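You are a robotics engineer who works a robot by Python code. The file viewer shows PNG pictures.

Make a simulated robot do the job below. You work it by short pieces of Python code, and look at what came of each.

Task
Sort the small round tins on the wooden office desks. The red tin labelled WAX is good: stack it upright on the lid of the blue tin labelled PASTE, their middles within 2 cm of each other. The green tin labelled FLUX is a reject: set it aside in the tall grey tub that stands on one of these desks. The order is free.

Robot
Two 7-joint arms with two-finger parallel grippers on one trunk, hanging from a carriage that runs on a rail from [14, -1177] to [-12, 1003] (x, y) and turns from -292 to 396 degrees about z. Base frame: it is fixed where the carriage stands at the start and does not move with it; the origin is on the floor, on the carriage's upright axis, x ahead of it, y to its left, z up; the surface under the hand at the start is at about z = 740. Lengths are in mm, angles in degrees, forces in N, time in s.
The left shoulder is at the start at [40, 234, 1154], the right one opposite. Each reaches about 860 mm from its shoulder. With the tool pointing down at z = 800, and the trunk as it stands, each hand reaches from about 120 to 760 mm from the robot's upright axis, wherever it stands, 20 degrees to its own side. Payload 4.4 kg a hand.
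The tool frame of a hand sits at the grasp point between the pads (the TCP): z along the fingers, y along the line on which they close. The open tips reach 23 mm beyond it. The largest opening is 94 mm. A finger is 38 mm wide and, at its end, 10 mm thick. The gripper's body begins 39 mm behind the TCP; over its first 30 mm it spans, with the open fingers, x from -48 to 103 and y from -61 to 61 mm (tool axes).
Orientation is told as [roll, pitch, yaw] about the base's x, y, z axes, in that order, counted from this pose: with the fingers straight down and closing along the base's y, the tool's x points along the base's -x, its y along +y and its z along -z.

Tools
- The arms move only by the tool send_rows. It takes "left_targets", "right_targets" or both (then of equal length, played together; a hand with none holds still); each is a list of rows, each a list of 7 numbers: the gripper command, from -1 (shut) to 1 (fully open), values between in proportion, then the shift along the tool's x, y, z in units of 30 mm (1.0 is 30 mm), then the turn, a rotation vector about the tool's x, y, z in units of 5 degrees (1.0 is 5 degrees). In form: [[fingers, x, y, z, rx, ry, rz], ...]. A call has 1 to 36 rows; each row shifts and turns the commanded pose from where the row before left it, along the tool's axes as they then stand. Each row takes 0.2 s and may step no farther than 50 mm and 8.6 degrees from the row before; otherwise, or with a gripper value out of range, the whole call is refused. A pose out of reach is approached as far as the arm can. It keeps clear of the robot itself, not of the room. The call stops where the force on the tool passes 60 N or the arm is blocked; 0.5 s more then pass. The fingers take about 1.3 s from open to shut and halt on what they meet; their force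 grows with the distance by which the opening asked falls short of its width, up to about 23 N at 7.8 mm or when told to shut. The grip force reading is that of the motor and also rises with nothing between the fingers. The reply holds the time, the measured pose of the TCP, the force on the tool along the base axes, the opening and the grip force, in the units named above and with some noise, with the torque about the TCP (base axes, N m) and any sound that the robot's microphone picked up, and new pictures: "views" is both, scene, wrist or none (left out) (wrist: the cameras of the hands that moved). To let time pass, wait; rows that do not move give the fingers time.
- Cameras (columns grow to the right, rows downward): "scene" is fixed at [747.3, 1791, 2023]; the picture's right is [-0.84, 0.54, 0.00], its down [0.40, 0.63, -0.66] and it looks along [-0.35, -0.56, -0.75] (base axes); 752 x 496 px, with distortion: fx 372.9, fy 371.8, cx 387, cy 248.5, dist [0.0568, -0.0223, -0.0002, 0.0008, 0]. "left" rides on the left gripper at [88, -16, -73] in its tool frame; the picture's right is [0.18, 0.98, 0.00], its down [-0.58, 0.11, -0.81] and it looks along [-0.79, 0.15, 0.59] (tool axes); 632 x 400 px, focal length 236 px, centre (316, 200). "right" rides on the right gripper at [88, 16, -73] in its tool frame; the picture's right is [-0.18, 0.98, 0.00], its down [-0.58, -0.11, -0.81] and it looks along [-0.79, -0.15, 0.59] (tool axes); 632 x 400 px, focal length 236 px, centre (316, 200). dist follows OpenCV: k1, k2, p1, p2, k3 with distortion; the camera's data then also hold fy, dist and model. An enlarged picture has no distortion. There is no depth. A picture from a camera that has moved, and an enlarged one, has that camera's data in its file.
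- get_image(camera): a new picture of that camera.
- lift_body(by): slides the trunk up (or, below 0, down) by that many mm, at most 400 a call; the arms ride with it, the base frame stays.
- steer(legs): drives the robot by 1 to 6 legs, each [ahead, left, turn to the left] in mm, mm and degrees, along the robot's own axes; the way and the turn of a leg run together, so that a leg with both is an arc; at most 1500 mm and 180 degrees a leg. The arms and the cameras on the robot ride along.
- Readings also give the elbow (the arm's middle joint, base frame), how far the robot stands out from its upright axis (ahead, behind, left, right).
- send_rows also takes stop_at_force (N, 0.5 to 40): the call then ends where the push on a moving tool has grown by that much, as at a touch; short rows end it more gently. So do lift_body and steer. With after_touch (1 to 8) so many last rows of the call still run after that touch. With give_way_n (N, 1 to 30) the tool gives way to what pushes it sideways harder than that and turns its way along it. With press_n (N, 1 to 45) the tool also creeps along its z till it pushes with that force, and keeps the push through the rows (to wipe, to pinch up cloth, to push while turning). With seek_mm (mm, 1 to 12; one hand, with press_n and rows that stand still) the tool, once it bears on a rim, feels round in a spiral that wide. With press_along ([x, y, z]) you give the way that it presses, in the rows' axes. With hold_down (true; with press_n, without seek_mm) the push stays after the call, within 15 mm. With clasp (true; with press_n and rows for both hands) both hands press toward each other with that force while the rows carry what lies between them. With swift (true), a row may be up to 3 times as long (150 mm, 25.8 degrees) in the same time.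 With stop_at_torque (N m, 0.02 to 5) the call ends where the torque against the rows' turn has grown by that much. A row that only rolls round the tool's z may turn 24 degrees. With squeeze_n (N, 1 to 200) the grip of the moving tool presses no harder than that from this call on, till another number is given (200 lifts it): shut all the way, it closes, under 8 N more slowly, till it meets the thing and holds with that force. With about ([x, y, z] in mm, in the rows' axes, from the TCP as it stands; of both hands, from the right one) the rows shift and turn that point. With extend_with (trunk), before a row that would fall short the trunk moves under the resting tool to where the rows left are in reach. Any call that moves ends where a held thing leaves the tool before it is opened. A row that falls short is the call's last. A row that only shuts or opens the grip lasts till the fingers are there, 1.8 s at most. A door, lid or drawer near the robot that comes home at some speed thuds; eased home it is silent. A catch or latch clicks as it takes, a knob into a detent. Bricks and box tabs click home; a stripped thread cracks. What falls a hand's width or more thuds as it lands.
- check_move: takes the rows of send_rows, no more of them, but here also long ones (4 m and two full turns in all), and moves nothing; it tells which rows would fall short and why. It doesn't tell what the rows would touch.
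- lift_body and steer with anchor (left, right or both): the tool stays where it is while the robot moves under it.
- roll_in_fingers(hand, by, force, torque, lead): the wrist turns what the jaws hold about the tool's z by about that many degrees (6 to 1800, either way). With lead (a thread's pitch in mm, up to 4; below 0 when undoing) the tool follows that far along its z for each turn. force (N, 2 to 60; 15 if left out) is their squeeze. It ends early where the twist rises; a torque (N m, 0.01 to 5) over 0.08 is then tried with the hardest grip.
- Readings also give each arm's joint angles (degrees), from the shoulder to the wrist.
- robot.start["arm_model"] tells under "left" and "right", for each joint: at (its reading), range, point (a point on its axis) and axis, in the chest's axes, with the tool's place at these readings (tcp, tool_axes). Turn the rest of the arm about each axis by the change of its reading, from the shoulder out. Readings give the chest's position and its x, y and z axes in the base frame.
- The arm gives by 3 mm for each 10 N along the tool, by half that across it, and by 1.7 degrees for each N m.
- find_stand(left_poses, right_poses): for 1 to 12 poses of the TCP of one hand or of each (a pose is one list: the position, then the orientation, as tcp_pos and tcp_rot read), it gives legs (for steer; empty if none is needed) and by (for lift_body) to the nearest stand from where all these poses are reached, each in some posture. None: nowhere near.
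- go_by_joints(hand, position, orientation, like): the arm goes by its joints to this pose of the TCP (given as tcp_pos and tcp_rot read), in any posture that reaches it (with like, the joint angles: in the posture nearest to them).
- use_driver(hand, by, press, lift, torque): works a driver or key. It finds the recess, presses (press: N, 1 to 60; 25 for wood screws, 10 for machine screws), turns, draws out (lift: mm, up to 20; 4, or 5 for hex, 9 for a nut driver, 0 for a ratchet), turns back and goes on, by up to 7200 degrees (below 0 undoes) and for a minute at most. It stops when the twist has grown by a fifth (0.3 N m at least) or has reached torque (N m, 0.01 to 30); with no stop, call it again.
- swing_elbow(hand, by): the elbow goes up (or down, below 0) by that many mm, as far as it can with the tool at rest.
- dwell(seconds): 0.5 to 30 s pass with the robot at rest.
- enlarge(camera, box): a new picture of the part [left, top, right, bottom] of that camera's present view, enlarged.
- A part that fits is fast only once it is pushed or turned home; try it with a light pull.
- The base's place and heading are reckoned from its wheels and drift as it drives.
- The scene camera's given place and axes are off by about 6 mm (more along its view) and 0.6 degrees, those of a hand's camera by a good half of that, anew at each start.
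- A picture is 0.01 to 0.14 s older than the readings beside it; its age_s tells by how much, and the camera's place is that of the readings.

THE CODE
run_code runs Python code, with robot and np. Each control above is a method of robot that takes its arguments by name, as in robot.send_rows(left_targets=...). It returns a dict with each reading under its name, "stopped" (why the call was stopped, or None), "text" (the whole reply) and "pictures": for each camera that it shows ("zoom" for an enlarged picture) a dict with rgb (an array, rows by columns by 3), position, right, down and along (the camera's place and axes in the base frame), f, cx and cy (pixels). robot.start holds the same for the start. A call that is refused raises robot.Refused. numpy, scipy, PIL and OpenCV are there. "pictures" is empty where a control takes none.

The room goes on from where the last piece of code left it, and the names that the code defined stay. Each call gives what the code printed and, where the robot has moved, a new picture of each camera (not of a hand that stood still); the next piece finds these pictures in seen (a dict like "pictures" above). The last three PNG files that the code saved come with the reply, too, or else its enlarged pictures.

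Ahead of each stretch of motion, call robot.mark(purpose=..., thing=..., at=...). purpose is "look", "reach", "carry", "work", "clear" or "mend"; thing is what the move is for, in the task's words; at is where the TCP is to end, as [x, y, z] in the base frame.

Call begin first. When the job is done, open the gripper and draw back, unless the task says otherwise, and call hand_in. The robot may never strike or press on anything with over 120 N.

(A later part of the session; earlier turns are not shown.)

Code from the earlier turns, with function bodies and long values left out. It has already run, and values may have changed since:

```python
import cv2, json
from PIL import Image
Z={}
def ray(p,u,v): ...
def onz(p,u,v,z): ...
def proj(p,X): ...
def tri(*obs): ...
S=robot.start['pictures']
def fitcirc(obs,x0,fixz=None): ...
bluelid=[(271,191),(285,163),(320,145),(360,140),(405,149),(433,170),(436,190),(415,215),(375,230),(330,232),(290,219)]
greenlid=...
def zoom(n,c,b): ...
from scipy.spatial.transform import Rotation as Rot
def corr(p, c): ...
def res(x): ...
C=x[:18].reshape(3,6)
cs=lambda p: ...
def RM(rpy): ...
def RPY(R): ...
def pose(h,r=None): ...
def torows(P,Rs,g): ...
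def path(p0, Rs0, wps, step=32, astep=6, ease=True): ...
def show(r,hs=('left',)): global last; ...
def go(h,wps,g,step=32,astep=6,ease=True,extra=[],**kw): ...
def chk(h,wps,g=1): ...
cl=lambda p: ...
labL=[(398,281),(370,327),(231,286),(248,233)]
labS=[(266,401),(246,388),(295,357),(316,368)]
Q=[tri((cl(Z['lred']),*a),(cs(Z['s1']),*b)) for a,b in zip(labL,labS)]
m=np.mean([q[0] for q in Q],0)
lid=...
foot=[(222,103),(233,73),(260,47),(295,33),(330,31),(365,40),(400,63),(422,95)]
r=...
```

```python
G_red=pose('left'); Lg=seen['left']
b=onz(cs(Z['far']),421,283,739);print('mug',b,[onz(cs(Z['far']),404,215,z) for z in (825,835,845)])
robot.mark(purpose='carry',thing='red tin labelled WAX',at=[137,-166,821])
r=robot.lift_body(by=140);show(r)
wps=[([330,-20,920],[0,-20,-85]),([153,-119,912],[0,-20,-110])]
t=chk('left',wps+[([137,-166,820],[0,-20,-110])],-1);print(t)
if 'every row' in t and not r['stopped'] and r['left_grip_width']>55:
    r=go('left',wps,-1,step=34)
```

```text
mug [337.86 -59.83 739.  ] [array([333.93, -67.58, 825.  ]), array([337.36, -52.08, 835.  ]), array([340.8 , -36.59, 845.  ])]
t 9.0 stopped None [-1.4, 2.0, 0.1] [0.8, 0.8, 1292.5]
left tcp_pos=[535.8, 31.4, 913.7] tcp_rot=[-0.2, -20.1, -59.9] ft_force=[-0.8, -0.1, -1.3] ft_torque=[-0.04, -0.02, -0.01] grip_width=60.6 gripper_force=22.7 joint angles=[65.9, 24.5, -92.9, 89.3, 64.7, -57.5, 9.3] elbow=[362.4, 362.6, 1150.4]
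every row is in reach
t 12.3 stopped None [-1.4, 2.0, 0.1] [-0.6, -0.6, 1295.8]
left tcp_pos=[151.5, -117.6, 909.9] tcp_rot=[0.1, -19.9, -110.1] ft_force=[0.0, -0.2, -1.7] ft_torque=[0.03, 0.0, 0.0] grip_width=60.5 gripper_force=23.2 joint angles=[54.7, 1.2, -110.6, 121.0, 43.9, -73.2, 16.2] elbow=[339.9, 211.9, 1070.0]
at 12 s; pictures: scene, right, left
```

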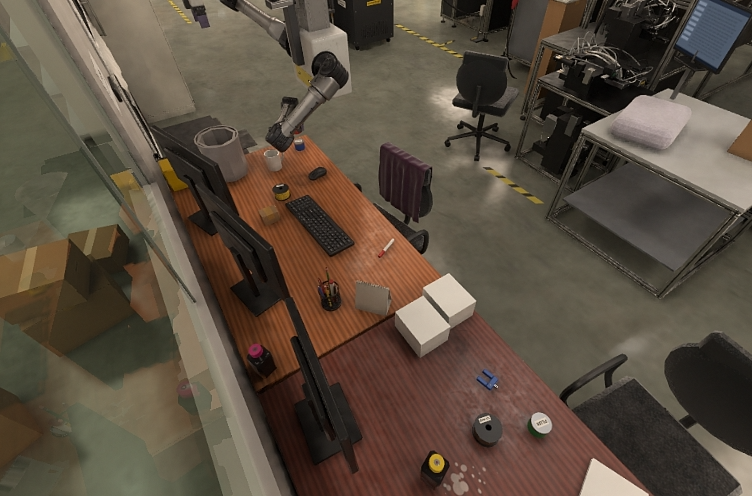

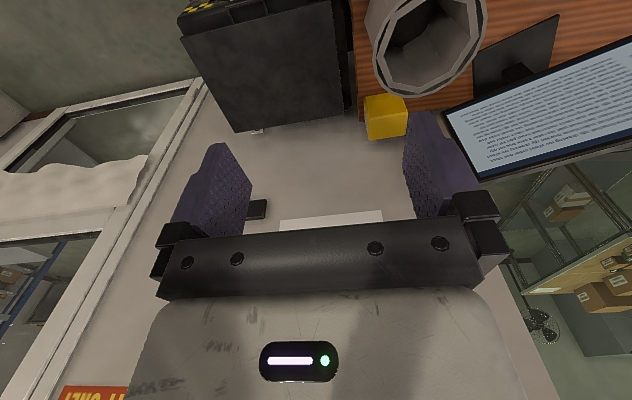

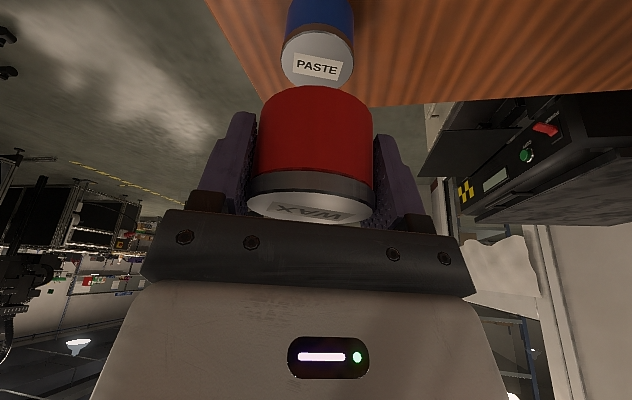

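```python
L2=seen['left'];R2=seen['right']
zoom('lblue','left',[225,0,415,120])
zoom('rtub2','right',[340,0,514,110])
zoom('s2','scene',[265,115,335,162])
```

```text
at 12 s; pictures: lblue.png, rtub2.png, s2.png
```

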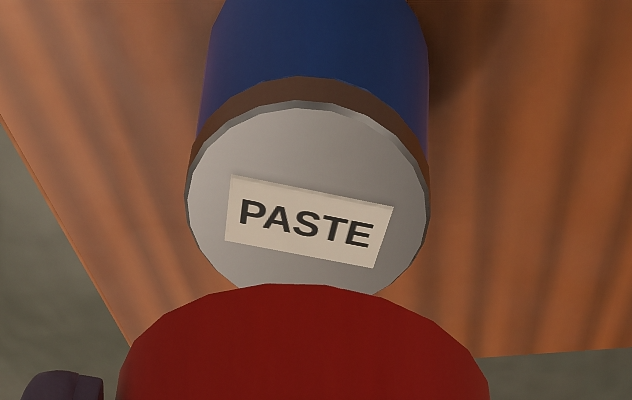

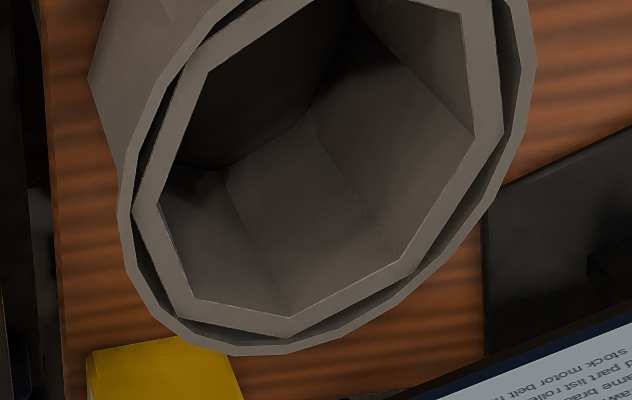

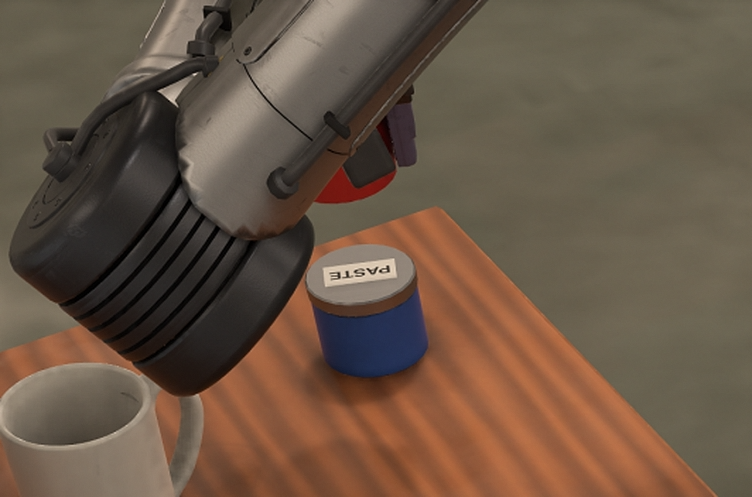

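```python
lidb=[(187,200),(192,170),(204,145),(222,123),(247,108),(276,101),(307,100),(340,106),(370,119),(396,138),(415,162),(426,192),(425,225),(413,256),(389,284),(213,265),(195,236)]
for z in (783,785.6,788): print(z,fitcirc([(cl(Z['lblue']),lidb)],[137,-166,z,30],z))
lb=[(231,174),(394,206),(374,268),(225,240)];ls=[(408,190),(301,205),(297,176),(405,162)]
for a,b in zip(lb,ls): print(tri((cl(Z['lblue']),*a),(cs(Z['blue']),*b)))
print(np.mean([onz(cl(Z['lblue']),*a,785.6) for a in lb],0))
print(np.abs(L2['rgb'][90:220,260:370].astype(int)-Lg['rgb'][90:220,260:370]).mean())
r=robot.get_image(camera='left');print(r['text'])
```

```text
783 (array([ 135.32, -165.5 , 1595.6 ,   30.45]), np.float64(0.31369603377144406))
785.6 (array([ 135.9 , -163.09,  785.6 ,   29.97]), np.float64(0.3087738269208024))
788 (array([ 136.43, -160.87,  788.  ,   29.53]), np.float64(0.30423025121759584))
(array([ 119.74, -150.14,  784.  ]), [0.06943569310929792, 0.06943569310924012])
(array([ 157.38, -163.97,  783.51]), [0.220725339833872, 0.22072533983362314])
(array([ 150.79, -182.87,  783.68]), [0.20613587392007962, 0.20613587392004806])
(array([ 112.59, -169.66,  783.23]), [0.23709790907579273, 0.23709790907571235])
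[ 135.73 -164.88  785.6 ]
18.15214452214452
taken
at 12 s; pictures: none, as the robot has not moved
```

```python
robot.mark(purpose='carry',thing='red tin labelled WAX',at=[135.5,-164.8,819])
o=[-0.1,-20,-110]
r=go('left',[([137.5,-158,865],o),([135.5,-164.8,831],o)],-1,step=24)
zoom('lb2','left',[205,30,425,170])
```

```text
t 13.8 stopped None [-1.4, 2.0, 0.1] [-0.7, -0.8, 1295.8]
left tcp_pos=[135.1, -164.4, 832.1] tcp_rot=[0.0, -20.0, -110.0] ft_force=[0.5, 1.1, -1.5] ft_torque=[0.01, -0.03, 0.02] grip_width=60.5 gripper_force=22.5 joint angles=[47.0, -4.9, -114.8, 104.3, 39.4, -65.9, 12.0] elbow=[301.1, 171.2, 1033.4]
at 14 s; pictures: scene, left, lb2.png
```

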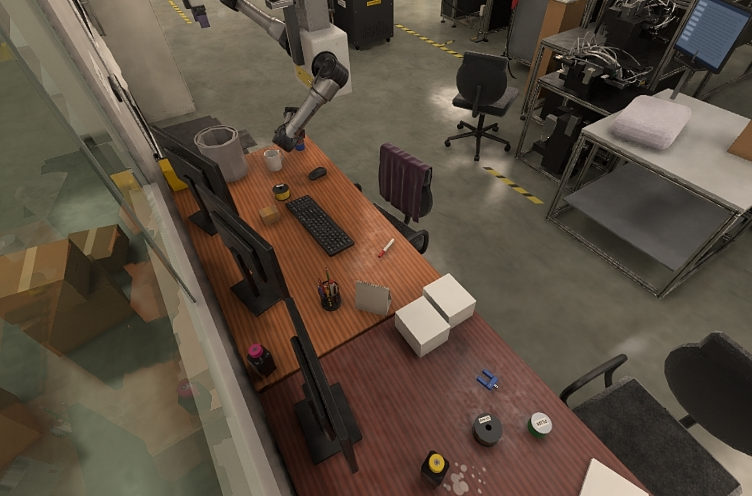

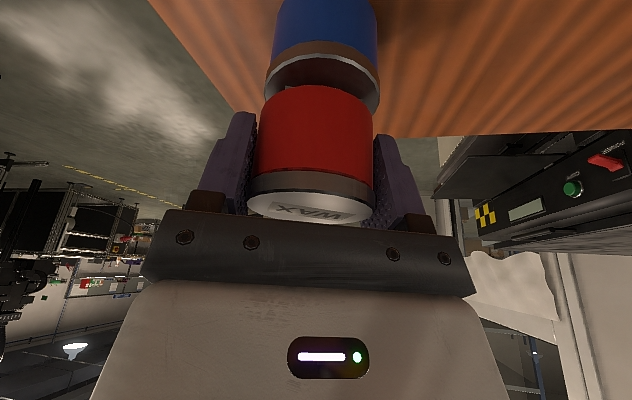

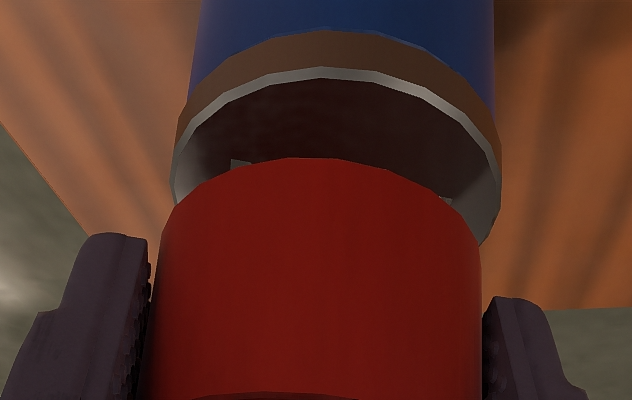

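```python
lb2=[(172,185),(177,153),(193,122),(221,96),(257,77),(296,68),(337,67),(378,73),(419,88),(456,108),(483,138),(498,172),(499,208)]
cb=fitcirc([(cl(Z['lblue']),lidb),(cl(Z['lb2']),lb2)],[135,-165,784,30]);print(cb)
rf=[(172,208),(196,187),(228,171),(262,162),(299,158),(336,159),(374,165),(410,179),(442,198),(467,224)]
cr=fitcirc([(cl(Z['lb2']),rf)],[135,-165,784,30],832.1-34.6);print(cr)
d=cb[0][:2]-cr[0][:2];print(d)
if np.linalg.norm(d)<5:
    p,R=pose('left')
    r=go('left',[([p[0]+d[0],p[1]+d[1],824],o),([p[0]+d[0],p[1]+d[1],814],o)],-1,step=2.5,ease=False,stop_at_force=2.5)
```

```text
(array([ 134.95, -168.09,  780.04,   31.11]), np.float64(0.417886345053218))
(array([ 134.05, -164.65, 1597.02,   28.83]), np.float64(0.10700649983115977))
[ 0.89 -3.44]
t 15.6 stopped stopped in row 6 (left hand): the force on the tool changed by as much as was asked; the commanded pose now lies on the row's line, as far along as the tool got [-1.4, 2.0, 0.1] [-0.6, -0.8, 1295.7]
left tcp_pos=[138.3, -170.2, 822.4] tcp_rot=[0.0, -20.0, -110.0] ft_force=[0.5, 0.1, 0.7] ft_torque=[0.02, 0.01, 0.05] grip_width=60.5 gripper_force=22.9 joint angles=[46.2, -5.3, -115.1, 102.1, 39.4, -64.7, 11.0] elbow=[299.8, 171.4, 1030.0]
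at 16 s; pictures: scene, left
```

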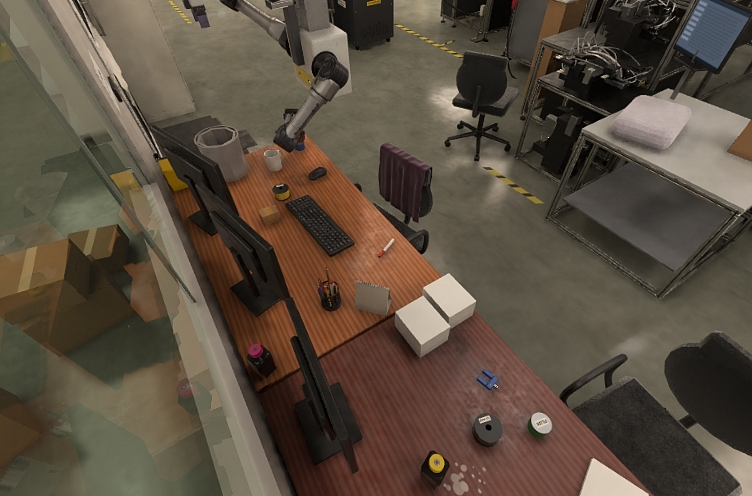

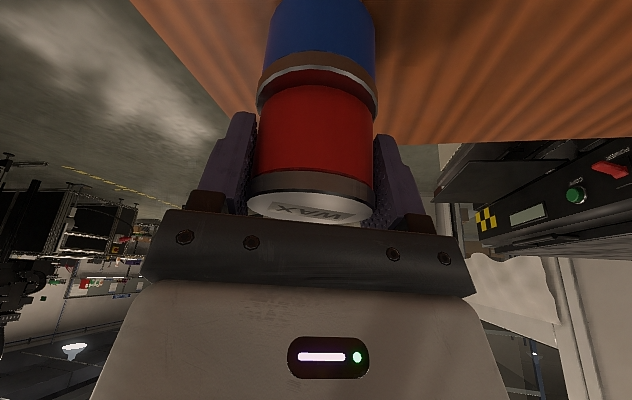

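```python
zoom('lb3','left',[205,30,425,170])
zoom('s3','scene',[275,125,325,158])
print(r['text'])
```

```text
t: 15.6
left_tcp_pos: [138.3, -170.2, 822.4]
left_tcp_rot: [0.0, -20.0, -110.0]
left_ft_force: [0.5, 0.1, 0.7]
left_ft_torque: [0.02, 0.01, 0.05]
left_grip_width: 60.5
left_gripper_force: 22.9
left_joint angles: [46.2, -5.3, -115.1, 102.1, 39.4, -64.7, 11.0]
left_elbow: [299.8, 171.4, 1030.0]
right_tcp_pos: [412.2, -345.7, 1421.8]
right_tcp_rot: [0.0, 0.0, 0.0]
right_ft_force: [-0.6, -0.2, 0.4]
right_ft_torque: [-0.03, -0.01, 0.0]
right_grip_width: 94.2
right_gripper_force: 0.1
right_joint angles: [131.5, 60.6, -94.8, 103.7, 118.8, -114.9, 48.6]
right_elbow: [200.1, -544.2, 1433.1]
left joints allow a turn about the tool's z of: [210.0, -210.0]
trunk travel left (down, up): [-432.0, 338.0]
robot x, y, heading: [-1.4, 2.0, 0.1]
stands out: [466.0, 94.0, 297.0, 618.0]
chest position: [-0.6, -0.8, 1295.7]
chest axes: [[1.0, 0.0, 0.0], [0.0, 1.0, 0.0], [0.0, 0.0, 1.0]]
stopped in row 6 (left hand): the force on the tool changed by as much as was asked; the commanded pose now lies on the row's line, as far along as the tool got
at 16 s; pictures: lb3.png, s3.png
```

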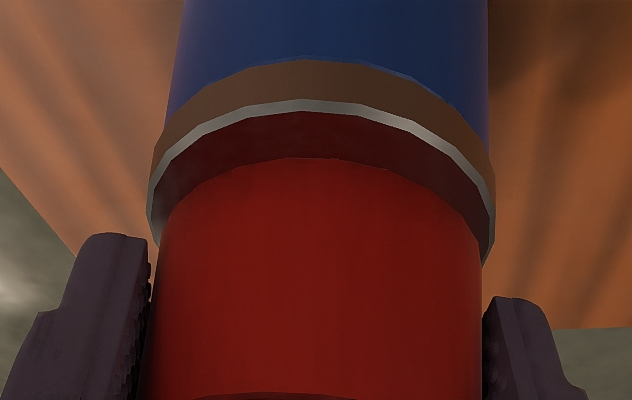

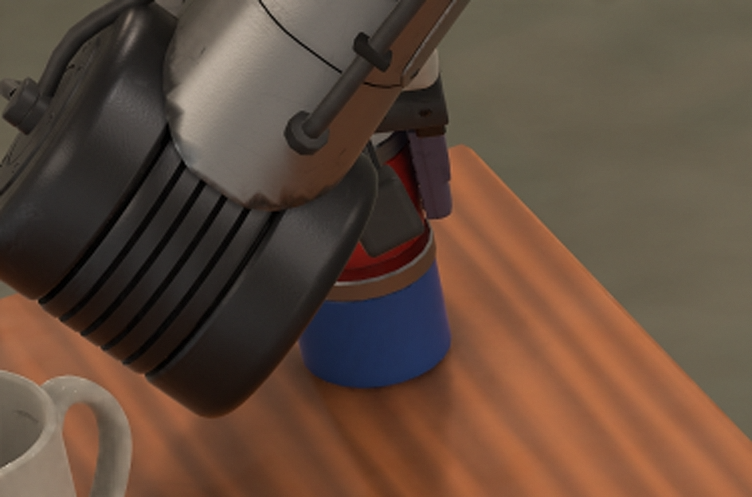

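```python
lb3=[(147,211),(150,181),(164,153),(190,128),(223,111),(262,102),(305,99),(346,103),(388,113),(428,129),(460,150),(484,177),(496,207),(493,243)]
print(fitcirc([(cl(Z['lblue']),lidb),(cl(Z['lb2']),lb2),(cl(Z['lb3']),lb3)],[135,-165,784,30]))
for z in (781,783,785,787.8):print(z,fitcirc([(cl(Z['lb3']),lb3)],[135,-165,784,30],z))
print(fitcirc([(cl(Z['lb3']),rf)],[135,-165,784,30],822.4-34.6))
r=robot.dwell(seconds=0.5);show(r)
```

```text
(array([ 135.8 , -164.6 ,  783.72,   30.41]), np.float64(0.4267349137783107))
781 (array([ 135.03, -168.89,  784.  ,   31.9 ]), np.float64(0.20668968216889816))
783 (array([ 135.62, -166.25,  784.  ,   31.1 ]), np.float64(0.20150948963321957))
785 (array([ 136.2 , -163.61,  784.  ,   30.3 ]), np.float64(0.19632929710091276))
787.8 (array([ 137.02, -159.91,  759.42,   29.18]), np.float64(0.18907702770054935))
(array([ 135.22, -169.86, 1597.01,   29.09]), np.float64(0.11095575571850573))
t 16.1 stopped None [-1.4, 2.0, 0.1] [-0.6, -0.8, 1295.8]
left tcp_pos=[138.3, -170.2, 822.4] tcp_rot=[0.0, -20.0, -110.0] ft_force=[0.3, 0.3, 0.1] mean force=[-0.04, -0.16, 0.15] ft_torque=[0.01, 0.05, -0.01] grip_width=60.5 gripper_force=23.0 joint angles=[46.3, -5.3, -115.1, 102.1, 39.4, -64.6, 11.0] elbow=[299.8, 171.4, 1030.0]
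at 16 s; pictures: scene
```

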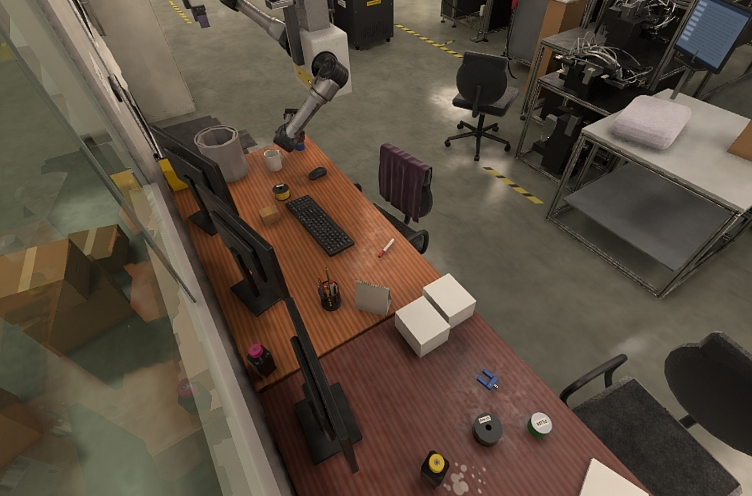

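```python
import itertools
def box(c,A,h):
    return np.array([np.array(c)+np.array(A).T@(np.array(s)*h) for s in itertools.product([-1,1],repeat=3)])
E=[(i,j) for i in range(8) for j in range(i+1,8) if bin(i^j).count('1')==1]
def handboxes(sg,ch=(12,12,12),off=13):
    A=np.array([[0.18*sg,.98,0],[-.58,.11*sg,-.81],[-.79,.15*sg,.59]])
    return [box(np.array([88,-16*sg,-73])-A[2]*off,A,np.array(ch)),box([-38,0,-63],np.eye(3),np.array([10,18,20])),
     box([0,0,-47],np.eye(3),np.array([22,50,8])),box([0,52,-3],np.eye(3),np.array([19,5,26])),box([0,-52,-3],np.eye(3),np.array([19,5,26]))]
def overlay(n,p,R,sg,sc=2,**k):
    im=cv2.resize(Z[n]['rgb'],None,fx=sc,fy=sc,interpolation=cv2.INTER_CUBIC)
    im=(255*(im/255.)**.7).astype(np.uint8)
    for B in handboxes(sg,**k):
        q=proj(cs(Z[n]),B@R.T+p)*sc
        for i,j in E: cv2.line(im,tuple(int(a) for a in q[i]),tuple(int(a) for a in q[j]),(0,255,0),1)
    a=np.linspace(0,2*np.pi,40)
    for rr,zz in((35,-90),(35,-162)):
        q=proj(cs(Z[n]),np.c_[rr*np.cos(a),rr*np.sin(a),zz+0*a]@R.T+p)*sc
        cv2.polylines(im,[q.astype(np.int32)],True,(255,255,0),1)
    Image.fromarray(im).save('o_'+n+'.png')
overlay('rh',np.array([411.7,-346.9,1282.1]),RM([0,0,0]),-1)
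overlay('lh',np.array([548.6,57.6,1230.4]),RM([0,0,0]),1)
overlay('s1',np.array([514.7,73.3,883.5]),RM([0.2,-19.9,-60.1]),1)
crr=lambda p:corr(p,C[2])
top1=[(438,96),(441,207),(361,307),(134,262),(189,149)];top2=[(461,14),(474,137),(400,259),(158,205),(208,72)]
for a,b in zip(top1,top2): print(tri((crr(Z['rtub']),*a),(crr(Z['rtub2']),*b)))
for a,b in [((187,200),(226,172)),((256,155),(308,113))]: print('floor',tri((crr(Z['rtub']),*a),(crr(Z['rtub2']),*b)),[onz(crr(Z['rtub2']),*b,z) for z in (740,750,760)])
print([onz(crr(Z['rtub2']),*b,958) for b in top2+[(290,317),(194,297)]])
```

```text
(array([503.74, -84.95, 952.21]), [0.4854562403537565, 0.4854562403536566])
(array([557.76, -66.85, 964.41]), [0.665956898075776, 0.6659568980760433])
(array([621.39, -86.24, 958.52]), [0.16549266104790683, 0.16549266104798477])
(array([ 565.13, -231.7 ,  954.81]), [0.8180447827458637, 0.8180447827458556])
(array([ 502.27, -209.77,  960.69]), [0.6098145464937916, 0.6098145464937847])
floor (array([ 649.61, -137.34,  733.04]), [0.7029656705750648, 0.7029656705752375]) [array([ 646.98, -139.69,  740.  ]), array([ 642.67, -142.21,  750.  ]), array([ 638.35, -144.73,  760.  ])]
floor (array([623.78, -80.22, 725.95]), [2.107019182318125, 2.1070191823180933]) [array([617.02, -83.12, 740.  ]), array([613.1 , -86.39, 750.  ]), array([609.18, -89.66, 760.  ])]
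[array([501.4 , -87.28, 958.  ]), array([560.12, -63.22, 958.  ]), array([621.58, -85.88, 958.  ]), array([ 563.39, -231.52,  958.  ]), array([ 502.84, -208.65,  958.  ]), array([ 646.99, -145.64,  958.  ]), array([ 622.35, -207.07,  958.  ])]
at 16 s; pictures: o_rh.png, o_lh.png, o_s1.png
```

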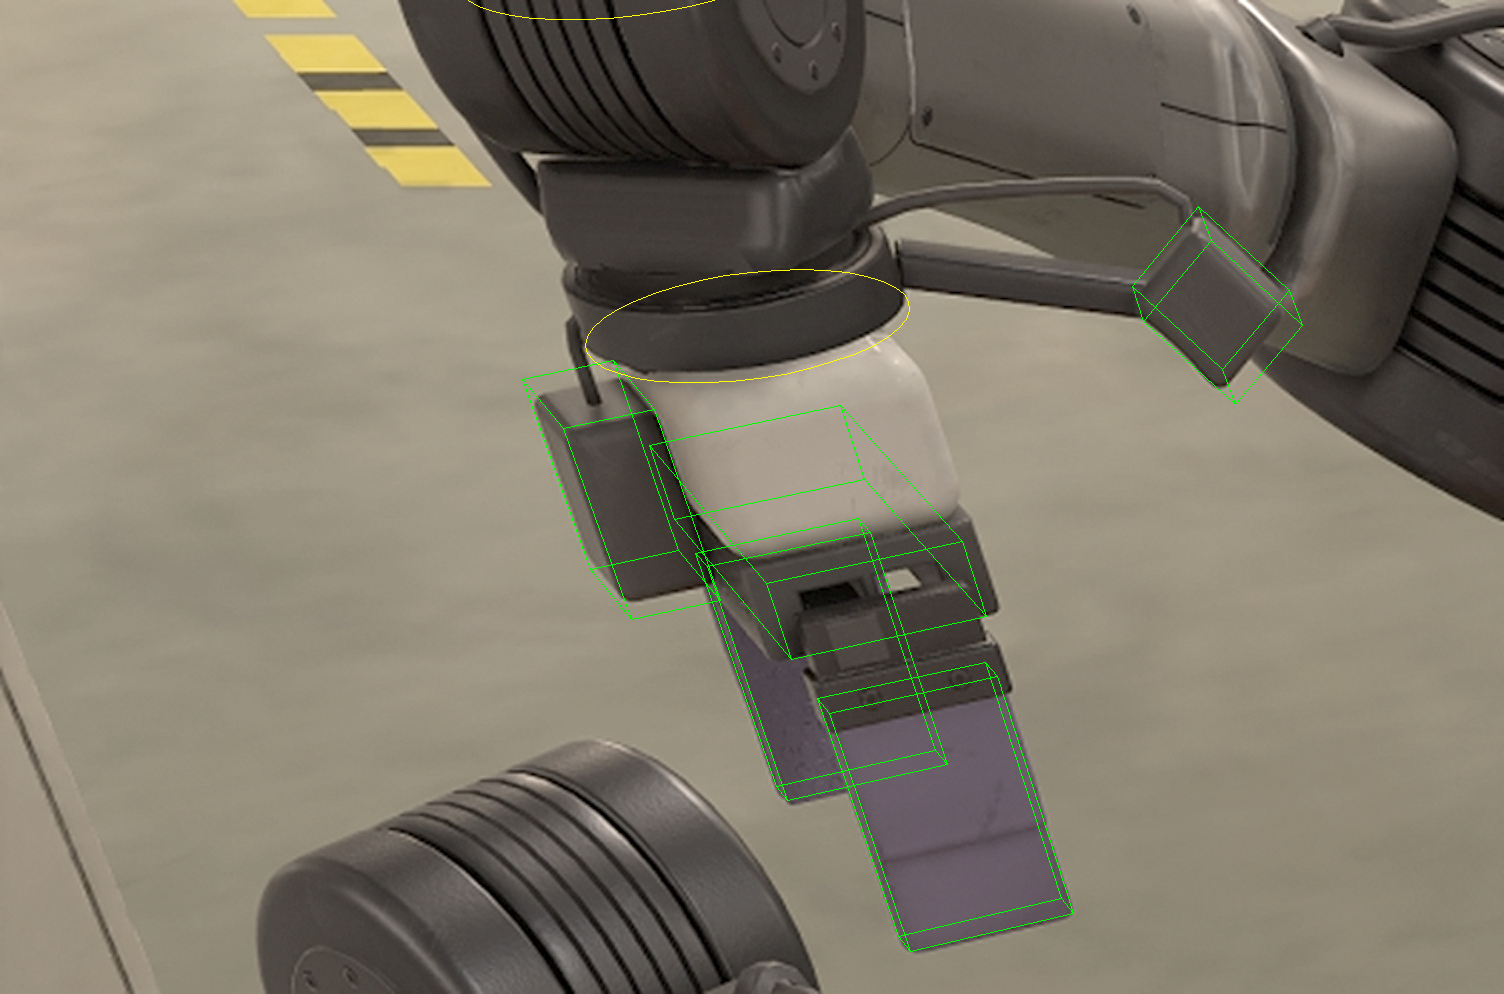

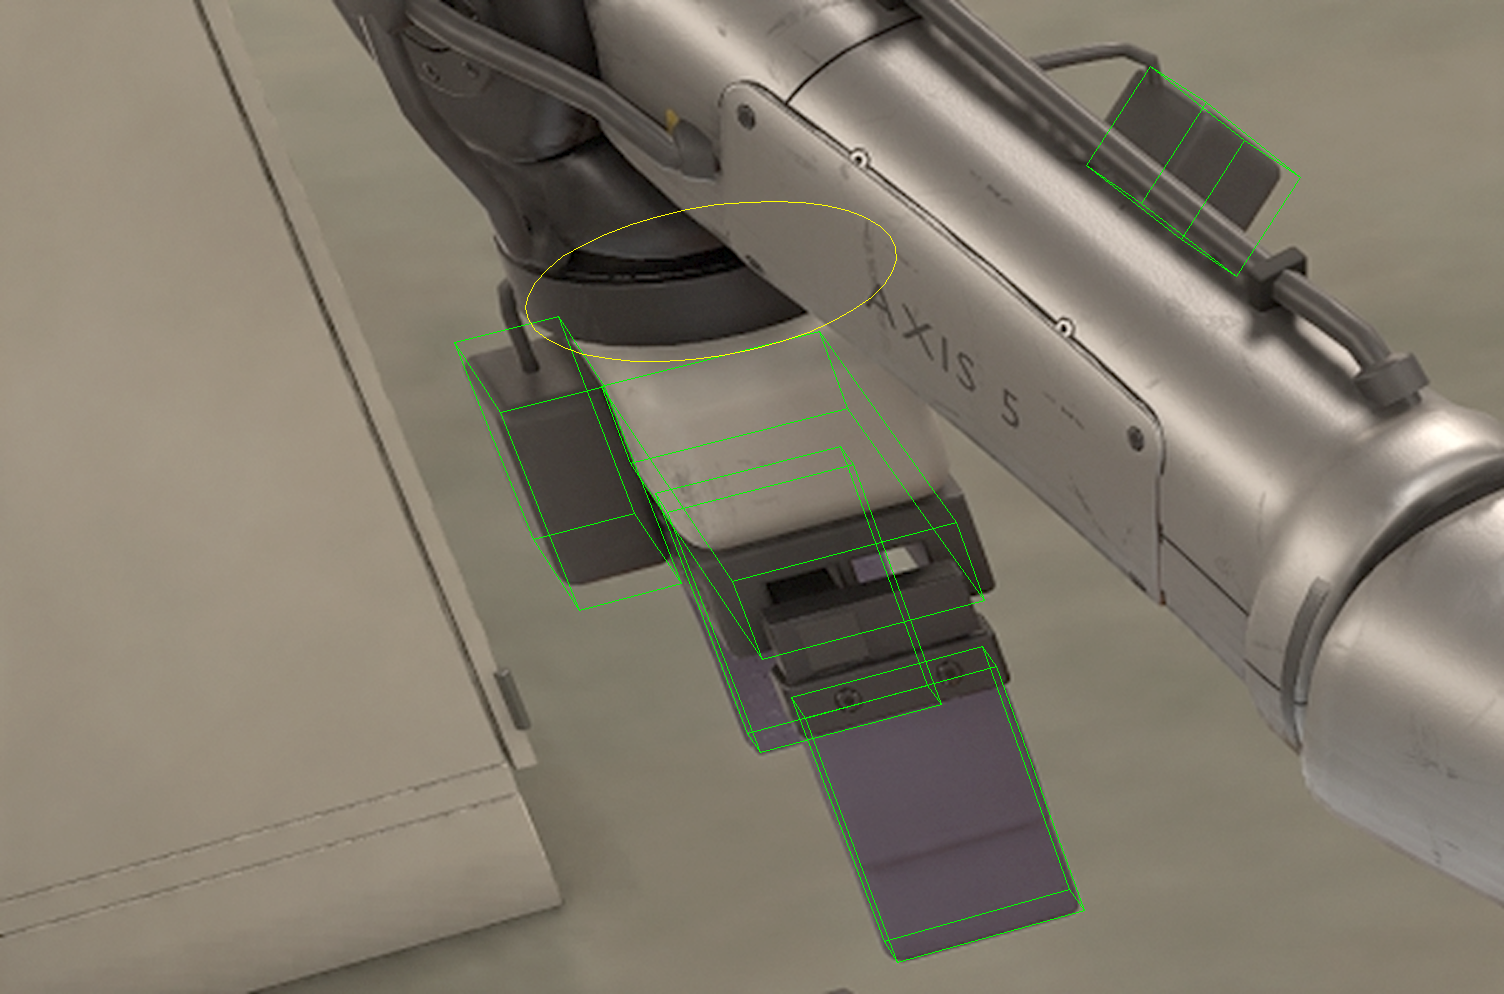

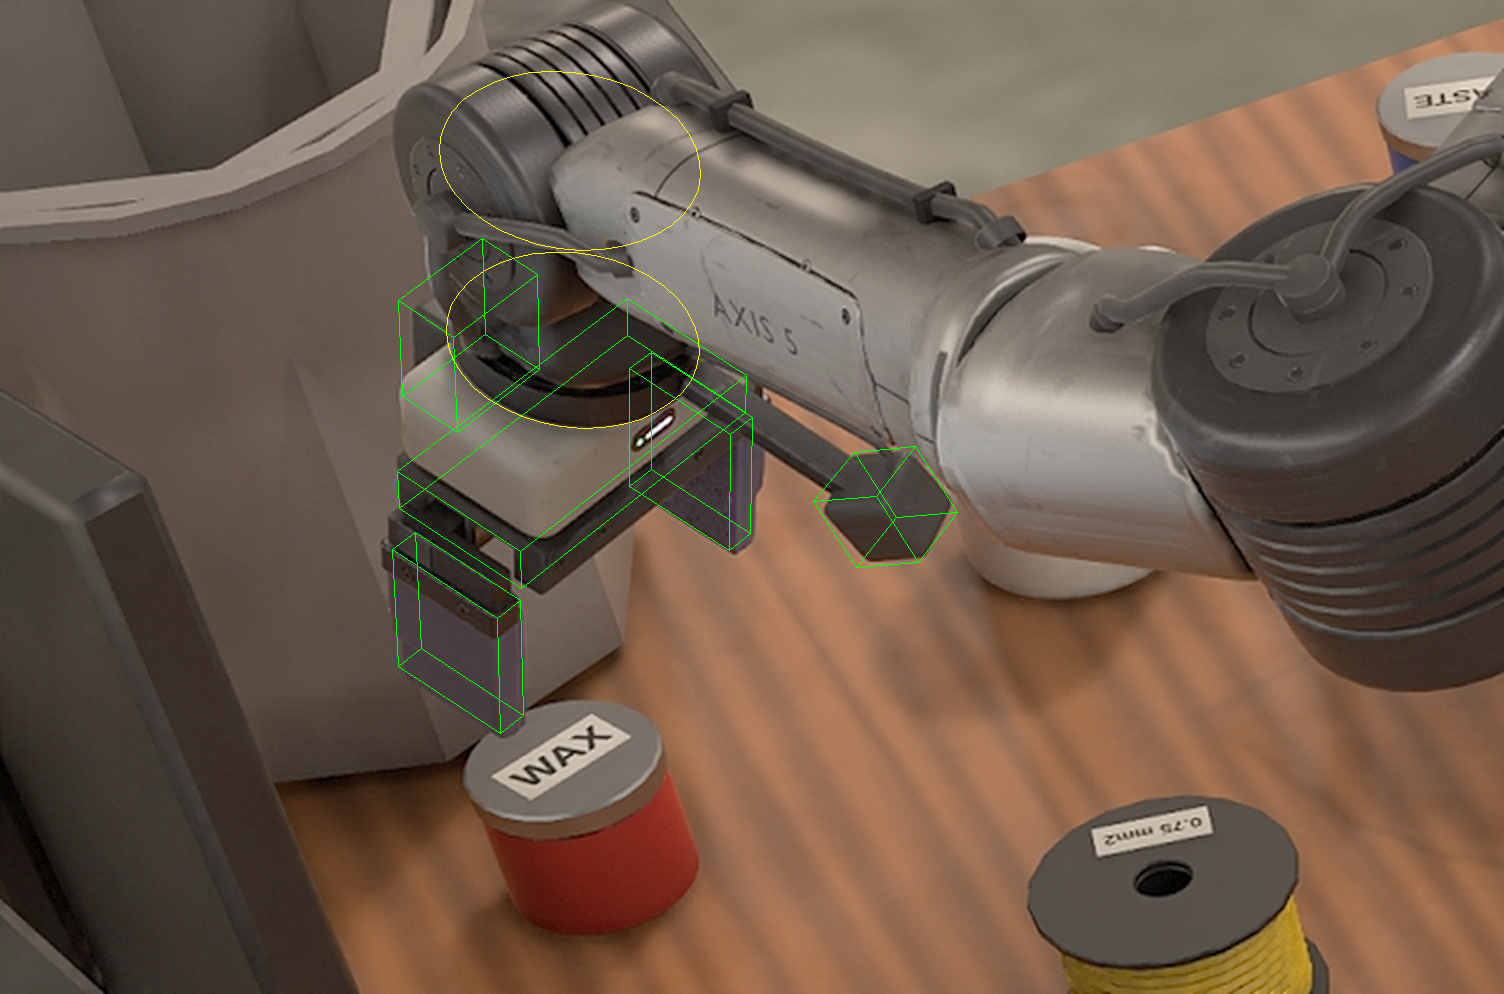

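```python
def dense(B,n=7):
    return np.vstack([np.linspace(B[i],B[j],n) for i,j in E])
def handpts(j7=0,w=84):
    Bs=handboxes(1)[:2]+[box([0,0,-49],np.eye(3),np.array([25,51,10])),box([0,0,-72],np.eye(3),np.array([24,47,14])),
      box([0,w/2+7,-8],np.eye(3),np.array([21,7,31])),box([0,-w/2-7,-8],np.eye(3),np.array([21,7,31]))]
    P=[dense(B) for B in Bs]
    a=np.linspace(0,2*np.pi,32,endpoint=False)
    for zz,rr in ((-92,37),(-100,37),(-107,37),(-120,33),(-135,33)): P.append(np.c_[rr*np.cos(a),rr*np.sin(a),zz+0*a])
    Rz=Rot.from_euler('z',j7,degrees=True).as_matrix()
    for yy in (-42,-20,0,20,42): P.append(np.c_[34*np.cos(a),yy+0*a,-162+34*np.sin(a)]@Rz.T)
    P.append(np.linspace([35,-6,-94],[90,-17,-76],10))
    return np.vstack(P)
NA=np.radians(np.arange(8)*45+22.5+.7);NN=np.c_[np.cos(NA),np.sin(NA)]
def clear(P,c=(0,0),top=960):
    q=P[:,:2]-c
    din=78.5-(q@NN.T).max(1); dout=np.linalg.norm(q,axis=1)-110
    dh=np.maximum(din,dout); dz=P[:,2]-top
    return np.where((dh>0)&(dz>0),np.hypot(dh,dz),np.maximum(dh,dz))
a=np.linspace(0,2*np.pi,24,endpoint=False)
tin=np.vstack([np.c_[31*np.cos(a),31*np.sin(a),zz+0*a] for zz in(-5,-52)])
H=handpts()
for tilt in (0,10,15,20,25,30,35,40):
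    best=None
    for yaw in (-10,0,11,22):
        P=np.vstack([H@RM([0,tilt,yaw]).T,tin])
        for x in range(-48,30,3):
            for y in range(-18,19,3):
                z=best[0]-2 if best else 930
                while z>790 and clear(P+[x,y,z]).min()>=8:
                    best=(z,x,y,yaw); z-=2
    print(tilt,best)
```

```text
0 (892, -27, 0, 0)
10 (888, 9, 0, 22)
15 (882, 0, 3, -10)
20 (874, -6, 3, 22)
25 (868, -12, -3, 22)
30 (868, -18, 0, 0)
35 (926, -15, 0, 0)
40 None
at 16 s; pictures: none, as the robot has not moved
```

```python
sc=cs(S['scene'])
for z in (900,1000,1100): print('chair',onz(sc,382,144,z),onz(sc,431,167,z))
print('box',onz(sc,421,356,739),[onz(sc,420,345,z) for z in (800,830,860)])
print('cal',onz(sc,387,315,739),[onz(sc,389,289,z) for z in (850,880,910)])
print('mon3',onz(sc,290,297,1145),onz(sc,357,471,1145),'mon2',onz(sc,271,247,1145))
print('spool',onz(sc,488,428,785))
robot.mark(purpose='clear',thing='red tin labelled WAX',at=[330,170,1000])
wps=[([146,-150,900],[0,-20,-110]),([220,-50,970],[0,-13,-90]),([330,170,1000],[0,0,-50])]
print(chk('left',wps+[([300,520,980],[0,15,-10]),([170,715,900],[0,27,15]),([163,719,795],[0,27,15])]))
r=robot.send_rows(left_targets=[[1,0,0,0,0,0,0]]);show(r)
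if r['left_grip_width']>88:
    r=go('left',wps,1,step=36,astep=6.5)
zoom('s4','scene',[275,122,325,155])
```

```text
chair [-170.34  289.6   900.  ] [-265.43  598.21  900.  ]
chair [ -88.81  423.09 1000.  ] [-175.43  704.24 1000.  ]
chair [  -7.27  556.58 1100.  ] [ -85.43  810.27 1100.  ]
box [ 317.93 1329.71  739.  ] [array([ 316.65, 1316.09,  800.  ]), array([ 327.17, 1327.7 ,  830.  ]), array([ 337.69, 1339.31,  860.  ])]
cal [ 328.93 1116.64  739.  ] [array([ 296.17, 1081.64,  850.  ]), array([ 307.67, 1099.74,  880.  ]), array([ 319.16, 1117.84,  910.  ])]
mon3 [ 658.76 1129.99 1145.  ] [ 709.69 1604.52 1145.  ] mon2 [ 634.01  918.42 1145.  ]
spool [ 299.1  1645.87  785.  ]
every row is in reach
t 17.1 stopped None [-1.4, 2.0, 0.1] [-0.6, -0.8, 1295.8]
left tcp_pos=[138.3, -170.2, 822.3] tcp_rot=[0.0, -20.0, -110.0] ft_force=[0.8, -0.1, -0.3] mean force=[0.16, 0.22, 0.08] ft_torque=[-0.02, 0.01, 0.0] grip_width=93.4 gripper_force=0.1 joint angles=[46.2, -5.3, -115.1, 102.1, 39.4, -64.6, 11.0] elbow=[299.8, 171.4, 1030.0]
t 20.7 stopped None [-1.4, 2.0, 0.1] [-0.4, -0.6, 1295.3]
left tcp_pos=[329.6, 171.0, 998.8] tcp_rot=[-0.1, 0.0, -49.9] ft_force=[-0.3, 0.3, 0.0] ft_torque=[-0.01, -0.03, 0.0] grip_width=93.4 gripper_force=0.0 joint angles=[65.9, 48.5, -90.7, 135.5, 65.6, -88.4, 37.6] elbow=[285.7, 492.1, 1183.7]
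at 21 s; pictures: scene, left, s4.png
```

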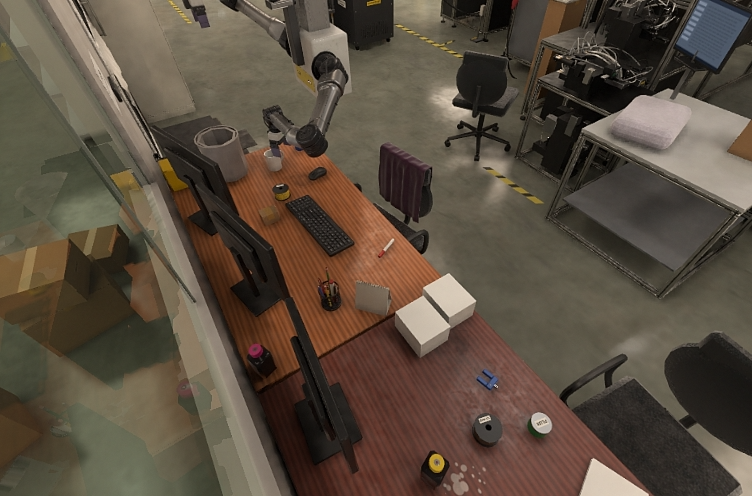

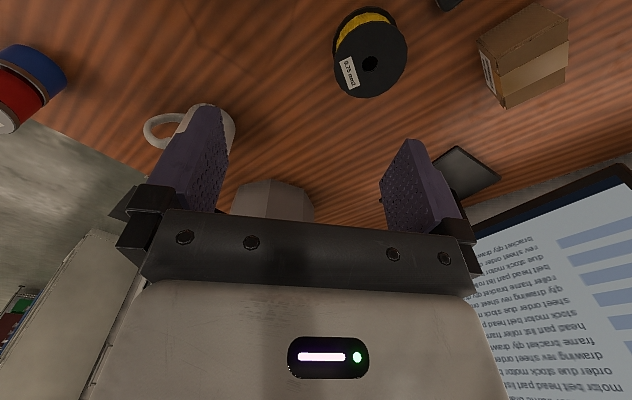

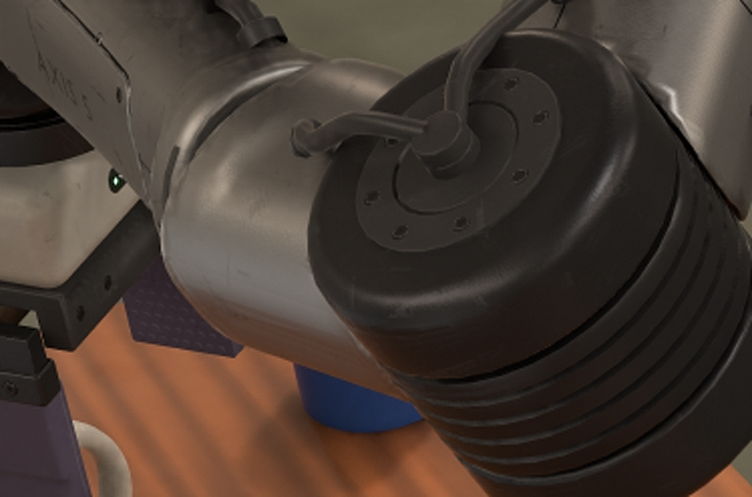

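```python
robot.mark(purpose='reach',thing='green tin labelled FLUX',at=[150,1721,795])
r=robot.steer(legs=[[-12,995,0]]);show(r)
wps=[([290,1520,985],[0,15,-10]),([178,1726,895],[0,27,10])]
print(chk('left',wps+[([152,1721,795],[0,27,10])]))
zoom('s4','scene',[275,122,325,155])
```

```text
t 26.1 stopped None [-10.8, 980.8, -0.3] [-11.1, 979.0, 1294.1]
left tcp_pos=[320.2, 1146.1, 999.3] tcp_rot=[0.0, 0.0, -50.2] ft_force=[-0.3, 0.4, -1.0] ft_torque=[-0.04, 0.04, 0.0] grip_width=93.4 gripper_force=0.2 joint angles=[65.9, 48.4, -90.7, 135.5, 65.6, -88.4, 37.6] elbow=[280.3, 1471.2, 1183.3]
every row is in reach
at 26 s; pictures: scene, right, left, s4.png
```

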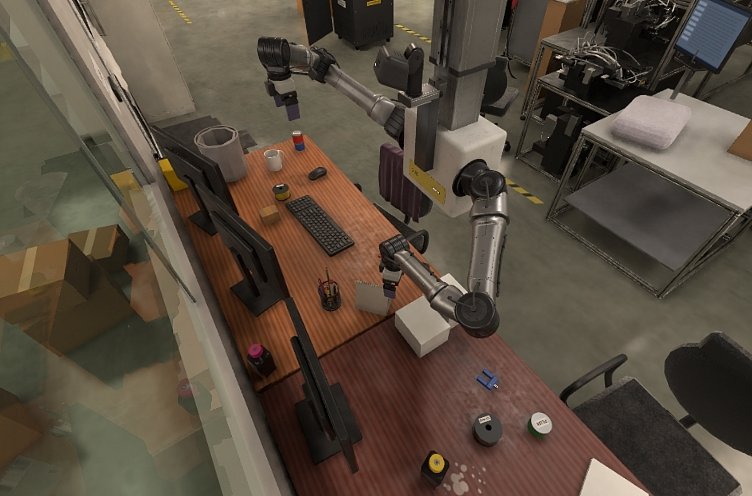

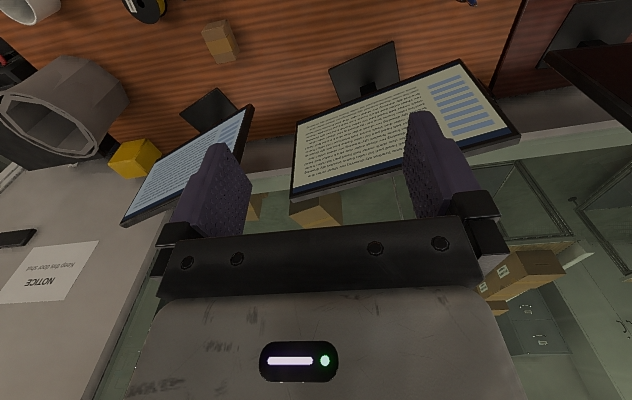

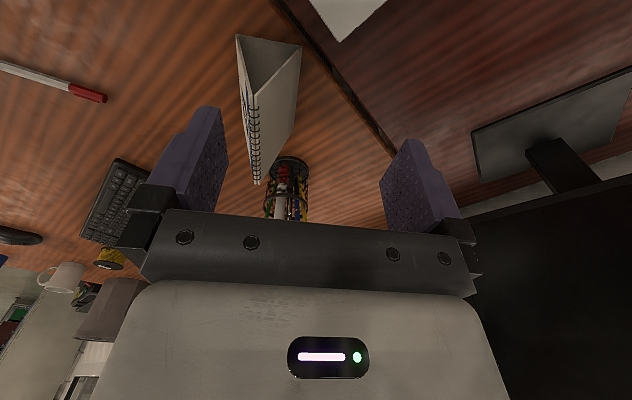

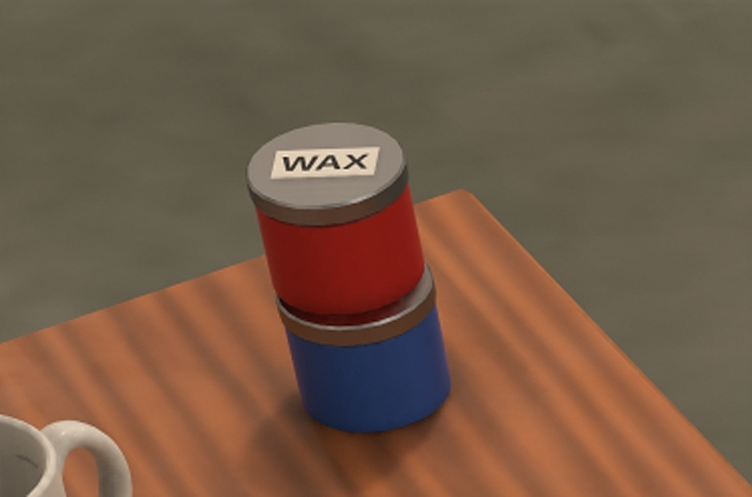

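```python
rl=[(249,173),(262,146),(296,128),(335,123),(375,130),(402,150),(405,168),(385,192),(345,207),(300,208),(265,196)]
for z in (830,832.5):print(fitcirc([(cs(Z['s4']),rl)],[135,-170,z,30],z),fitcirc([(cs(Z['blue']),bluelid)],[135,-170,z,30],z-47))
r=go('left',wps,1,step=38,astep=6.5)
zoom('lgreen','left',[190,60,442,220])
```

```text
(array([ 132.79, -176.63,  829.58,   31.13]), np.float64(0.9526521311683842)) (array([ 135.33, -165.62,  829.8 ,   31.5 ]), np.float64(1.182042754778187))
(array([ 134.08, -172.52,  832.5 ,   31.07]), np.float64(0.9506569721295878)) (array([ 136.56, -161.68,  858.92,   31.44]), np.float64(1.1796609581119566))
t 30.1 stopped None [-10.8, 981.0, -0.3] [-11.3, 979.1, 1294.1]
left tcp_pos=[177.6, 1728.9, 894.3] tcp_rot=[-0.2, 27.3, 9.6] ft_force=[-0.7, -0.9, 0.1] ft_torque=[0.02, 0.01, -0.02] grip_width=93.4 gripper_force=0.1 joint angles=[44.8, 87.2, -94.8, 64.0, 104.4, -70.9, -17.7] elbow=[62.7, 1584.7, 1257.2]
at 30 s; pictures: scene, left, lgreen.png
```

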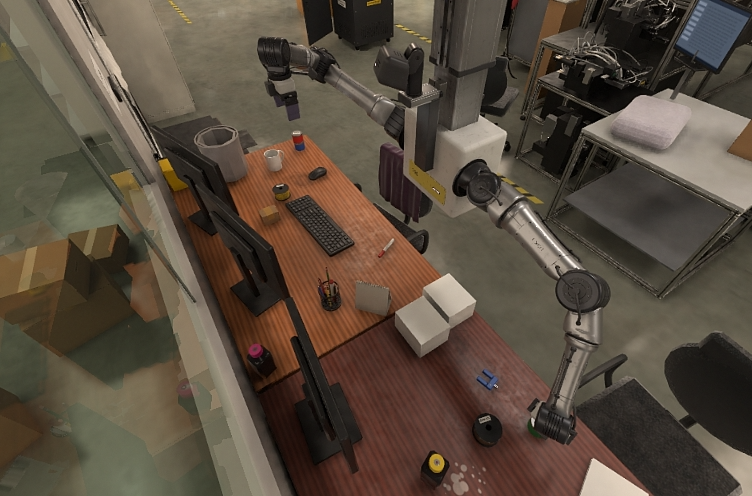

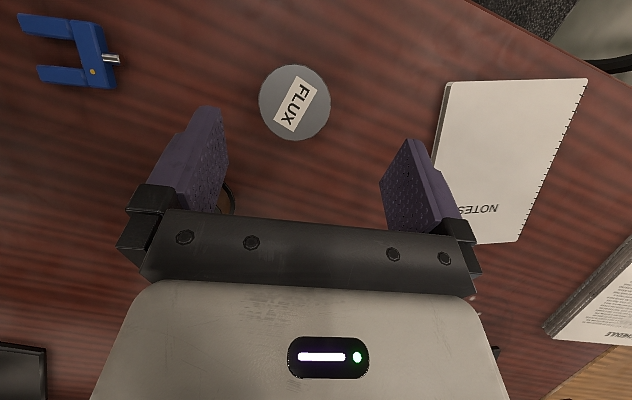

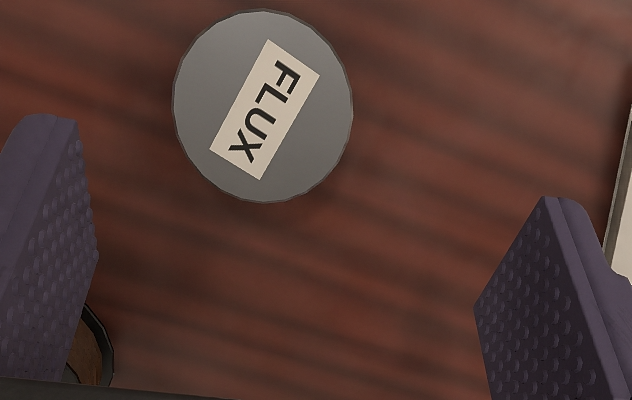

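```python
gl=[(171,104),(177,72),(192,44),(215,23),(243,11),(272,9),(300,18),(325,37),(344,66),(353,100),(351,132),(337,162),(314,186),(286,200),(256,203),(225,194),(198,172),(179,140)]
for z in (760,770,780,785.5):print(z,fitcirc([(cl(Z['lgreen']),gl)],[150,1720,z,30],z),fitcirc([(cs(Z['green']),greenlid)],[150,1720,z,30],z)[0])
la=[(268,39),(320,74),(260,181),(209,149)];lsg=[(380,226),(411,279),(322,317),(289,263)]
for a,b in zip(la,lsg): print(tri((cl(Z['lgreen']),*a),(cs(Z['green']),*b)))
print('blue part',tri((cl(seen['left']),119,59),(cs(S['scene']),496.5,387.5)))
gf=[(233,299),(238,325),(255,353),(285,381),(310,392),(340,395),(365,388)]
for z in (715,725,735,739):print(z,fitcirc([(cs(Z['green']),gf)],[150,1720,z,30],z))
zoom('sg','scene',[500,385,600,451])
overlay('sg',*pose('left'),1)
```

```text
760 (array([ 155.71, 1710.91,  759.77,   33.71]), np.float64(0.2655224773732588)) [ 137.42 1720.08  752.83   31.6 ]
770 (array([ 154.89, 1710.64,  769.77,   32.3 ]), np.float64(0.2543754382059069)) [  142.23  1720.63 -1120.67    31.35]
780 (array([ 154.07, 1710.38,  780.  ,   30.88]), np.float64(0.24322839866800894)) [ 147.05 1721.19  781.38   31.1 ]
785.5 (array([ 153.62, 1710.23,  770.99,   30.1 ]), np.float64(0.2370975270528373)) [ 149.7  1721.49  796.62   30.97]
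(array([ 131.7 , 1711.08,  792.67]), [6.031347245095824, 6.031347245095493])
(array([ 134.75, 1730.17,  786.54]), [6.2839228543176135, 6.283922854317578])
(array([ 173.68, 1721.53,  790.05]), [6.286075122948483, 6.2860751229490806])
(array([ 169.42, 1702.04,  791.78]), [5.770653224920293, 5.770653224919844])
blue part (array([ 171.42, 1560.48,  749.95]), [2.621012752374001, 2.6210127523732347])
715 (array([ 139.25, 1720.58,  722.16,   30.74]), np.float64(0.14959626746432605))
725 (array([ 143.89, 1721.11,  725.  ,   30.51]), np.float64(0.14845318077609507))
735 (array([ 148.52, 1721.64,  735.  ,   30.27]), np.float64(0.14731009407684587))
739 (array([ 150.38, 1721.85,  739.  ,   30.18]), np.float64(0.14685285940368817))
at 30 s; pictures: sg.png, o_sg.png
```

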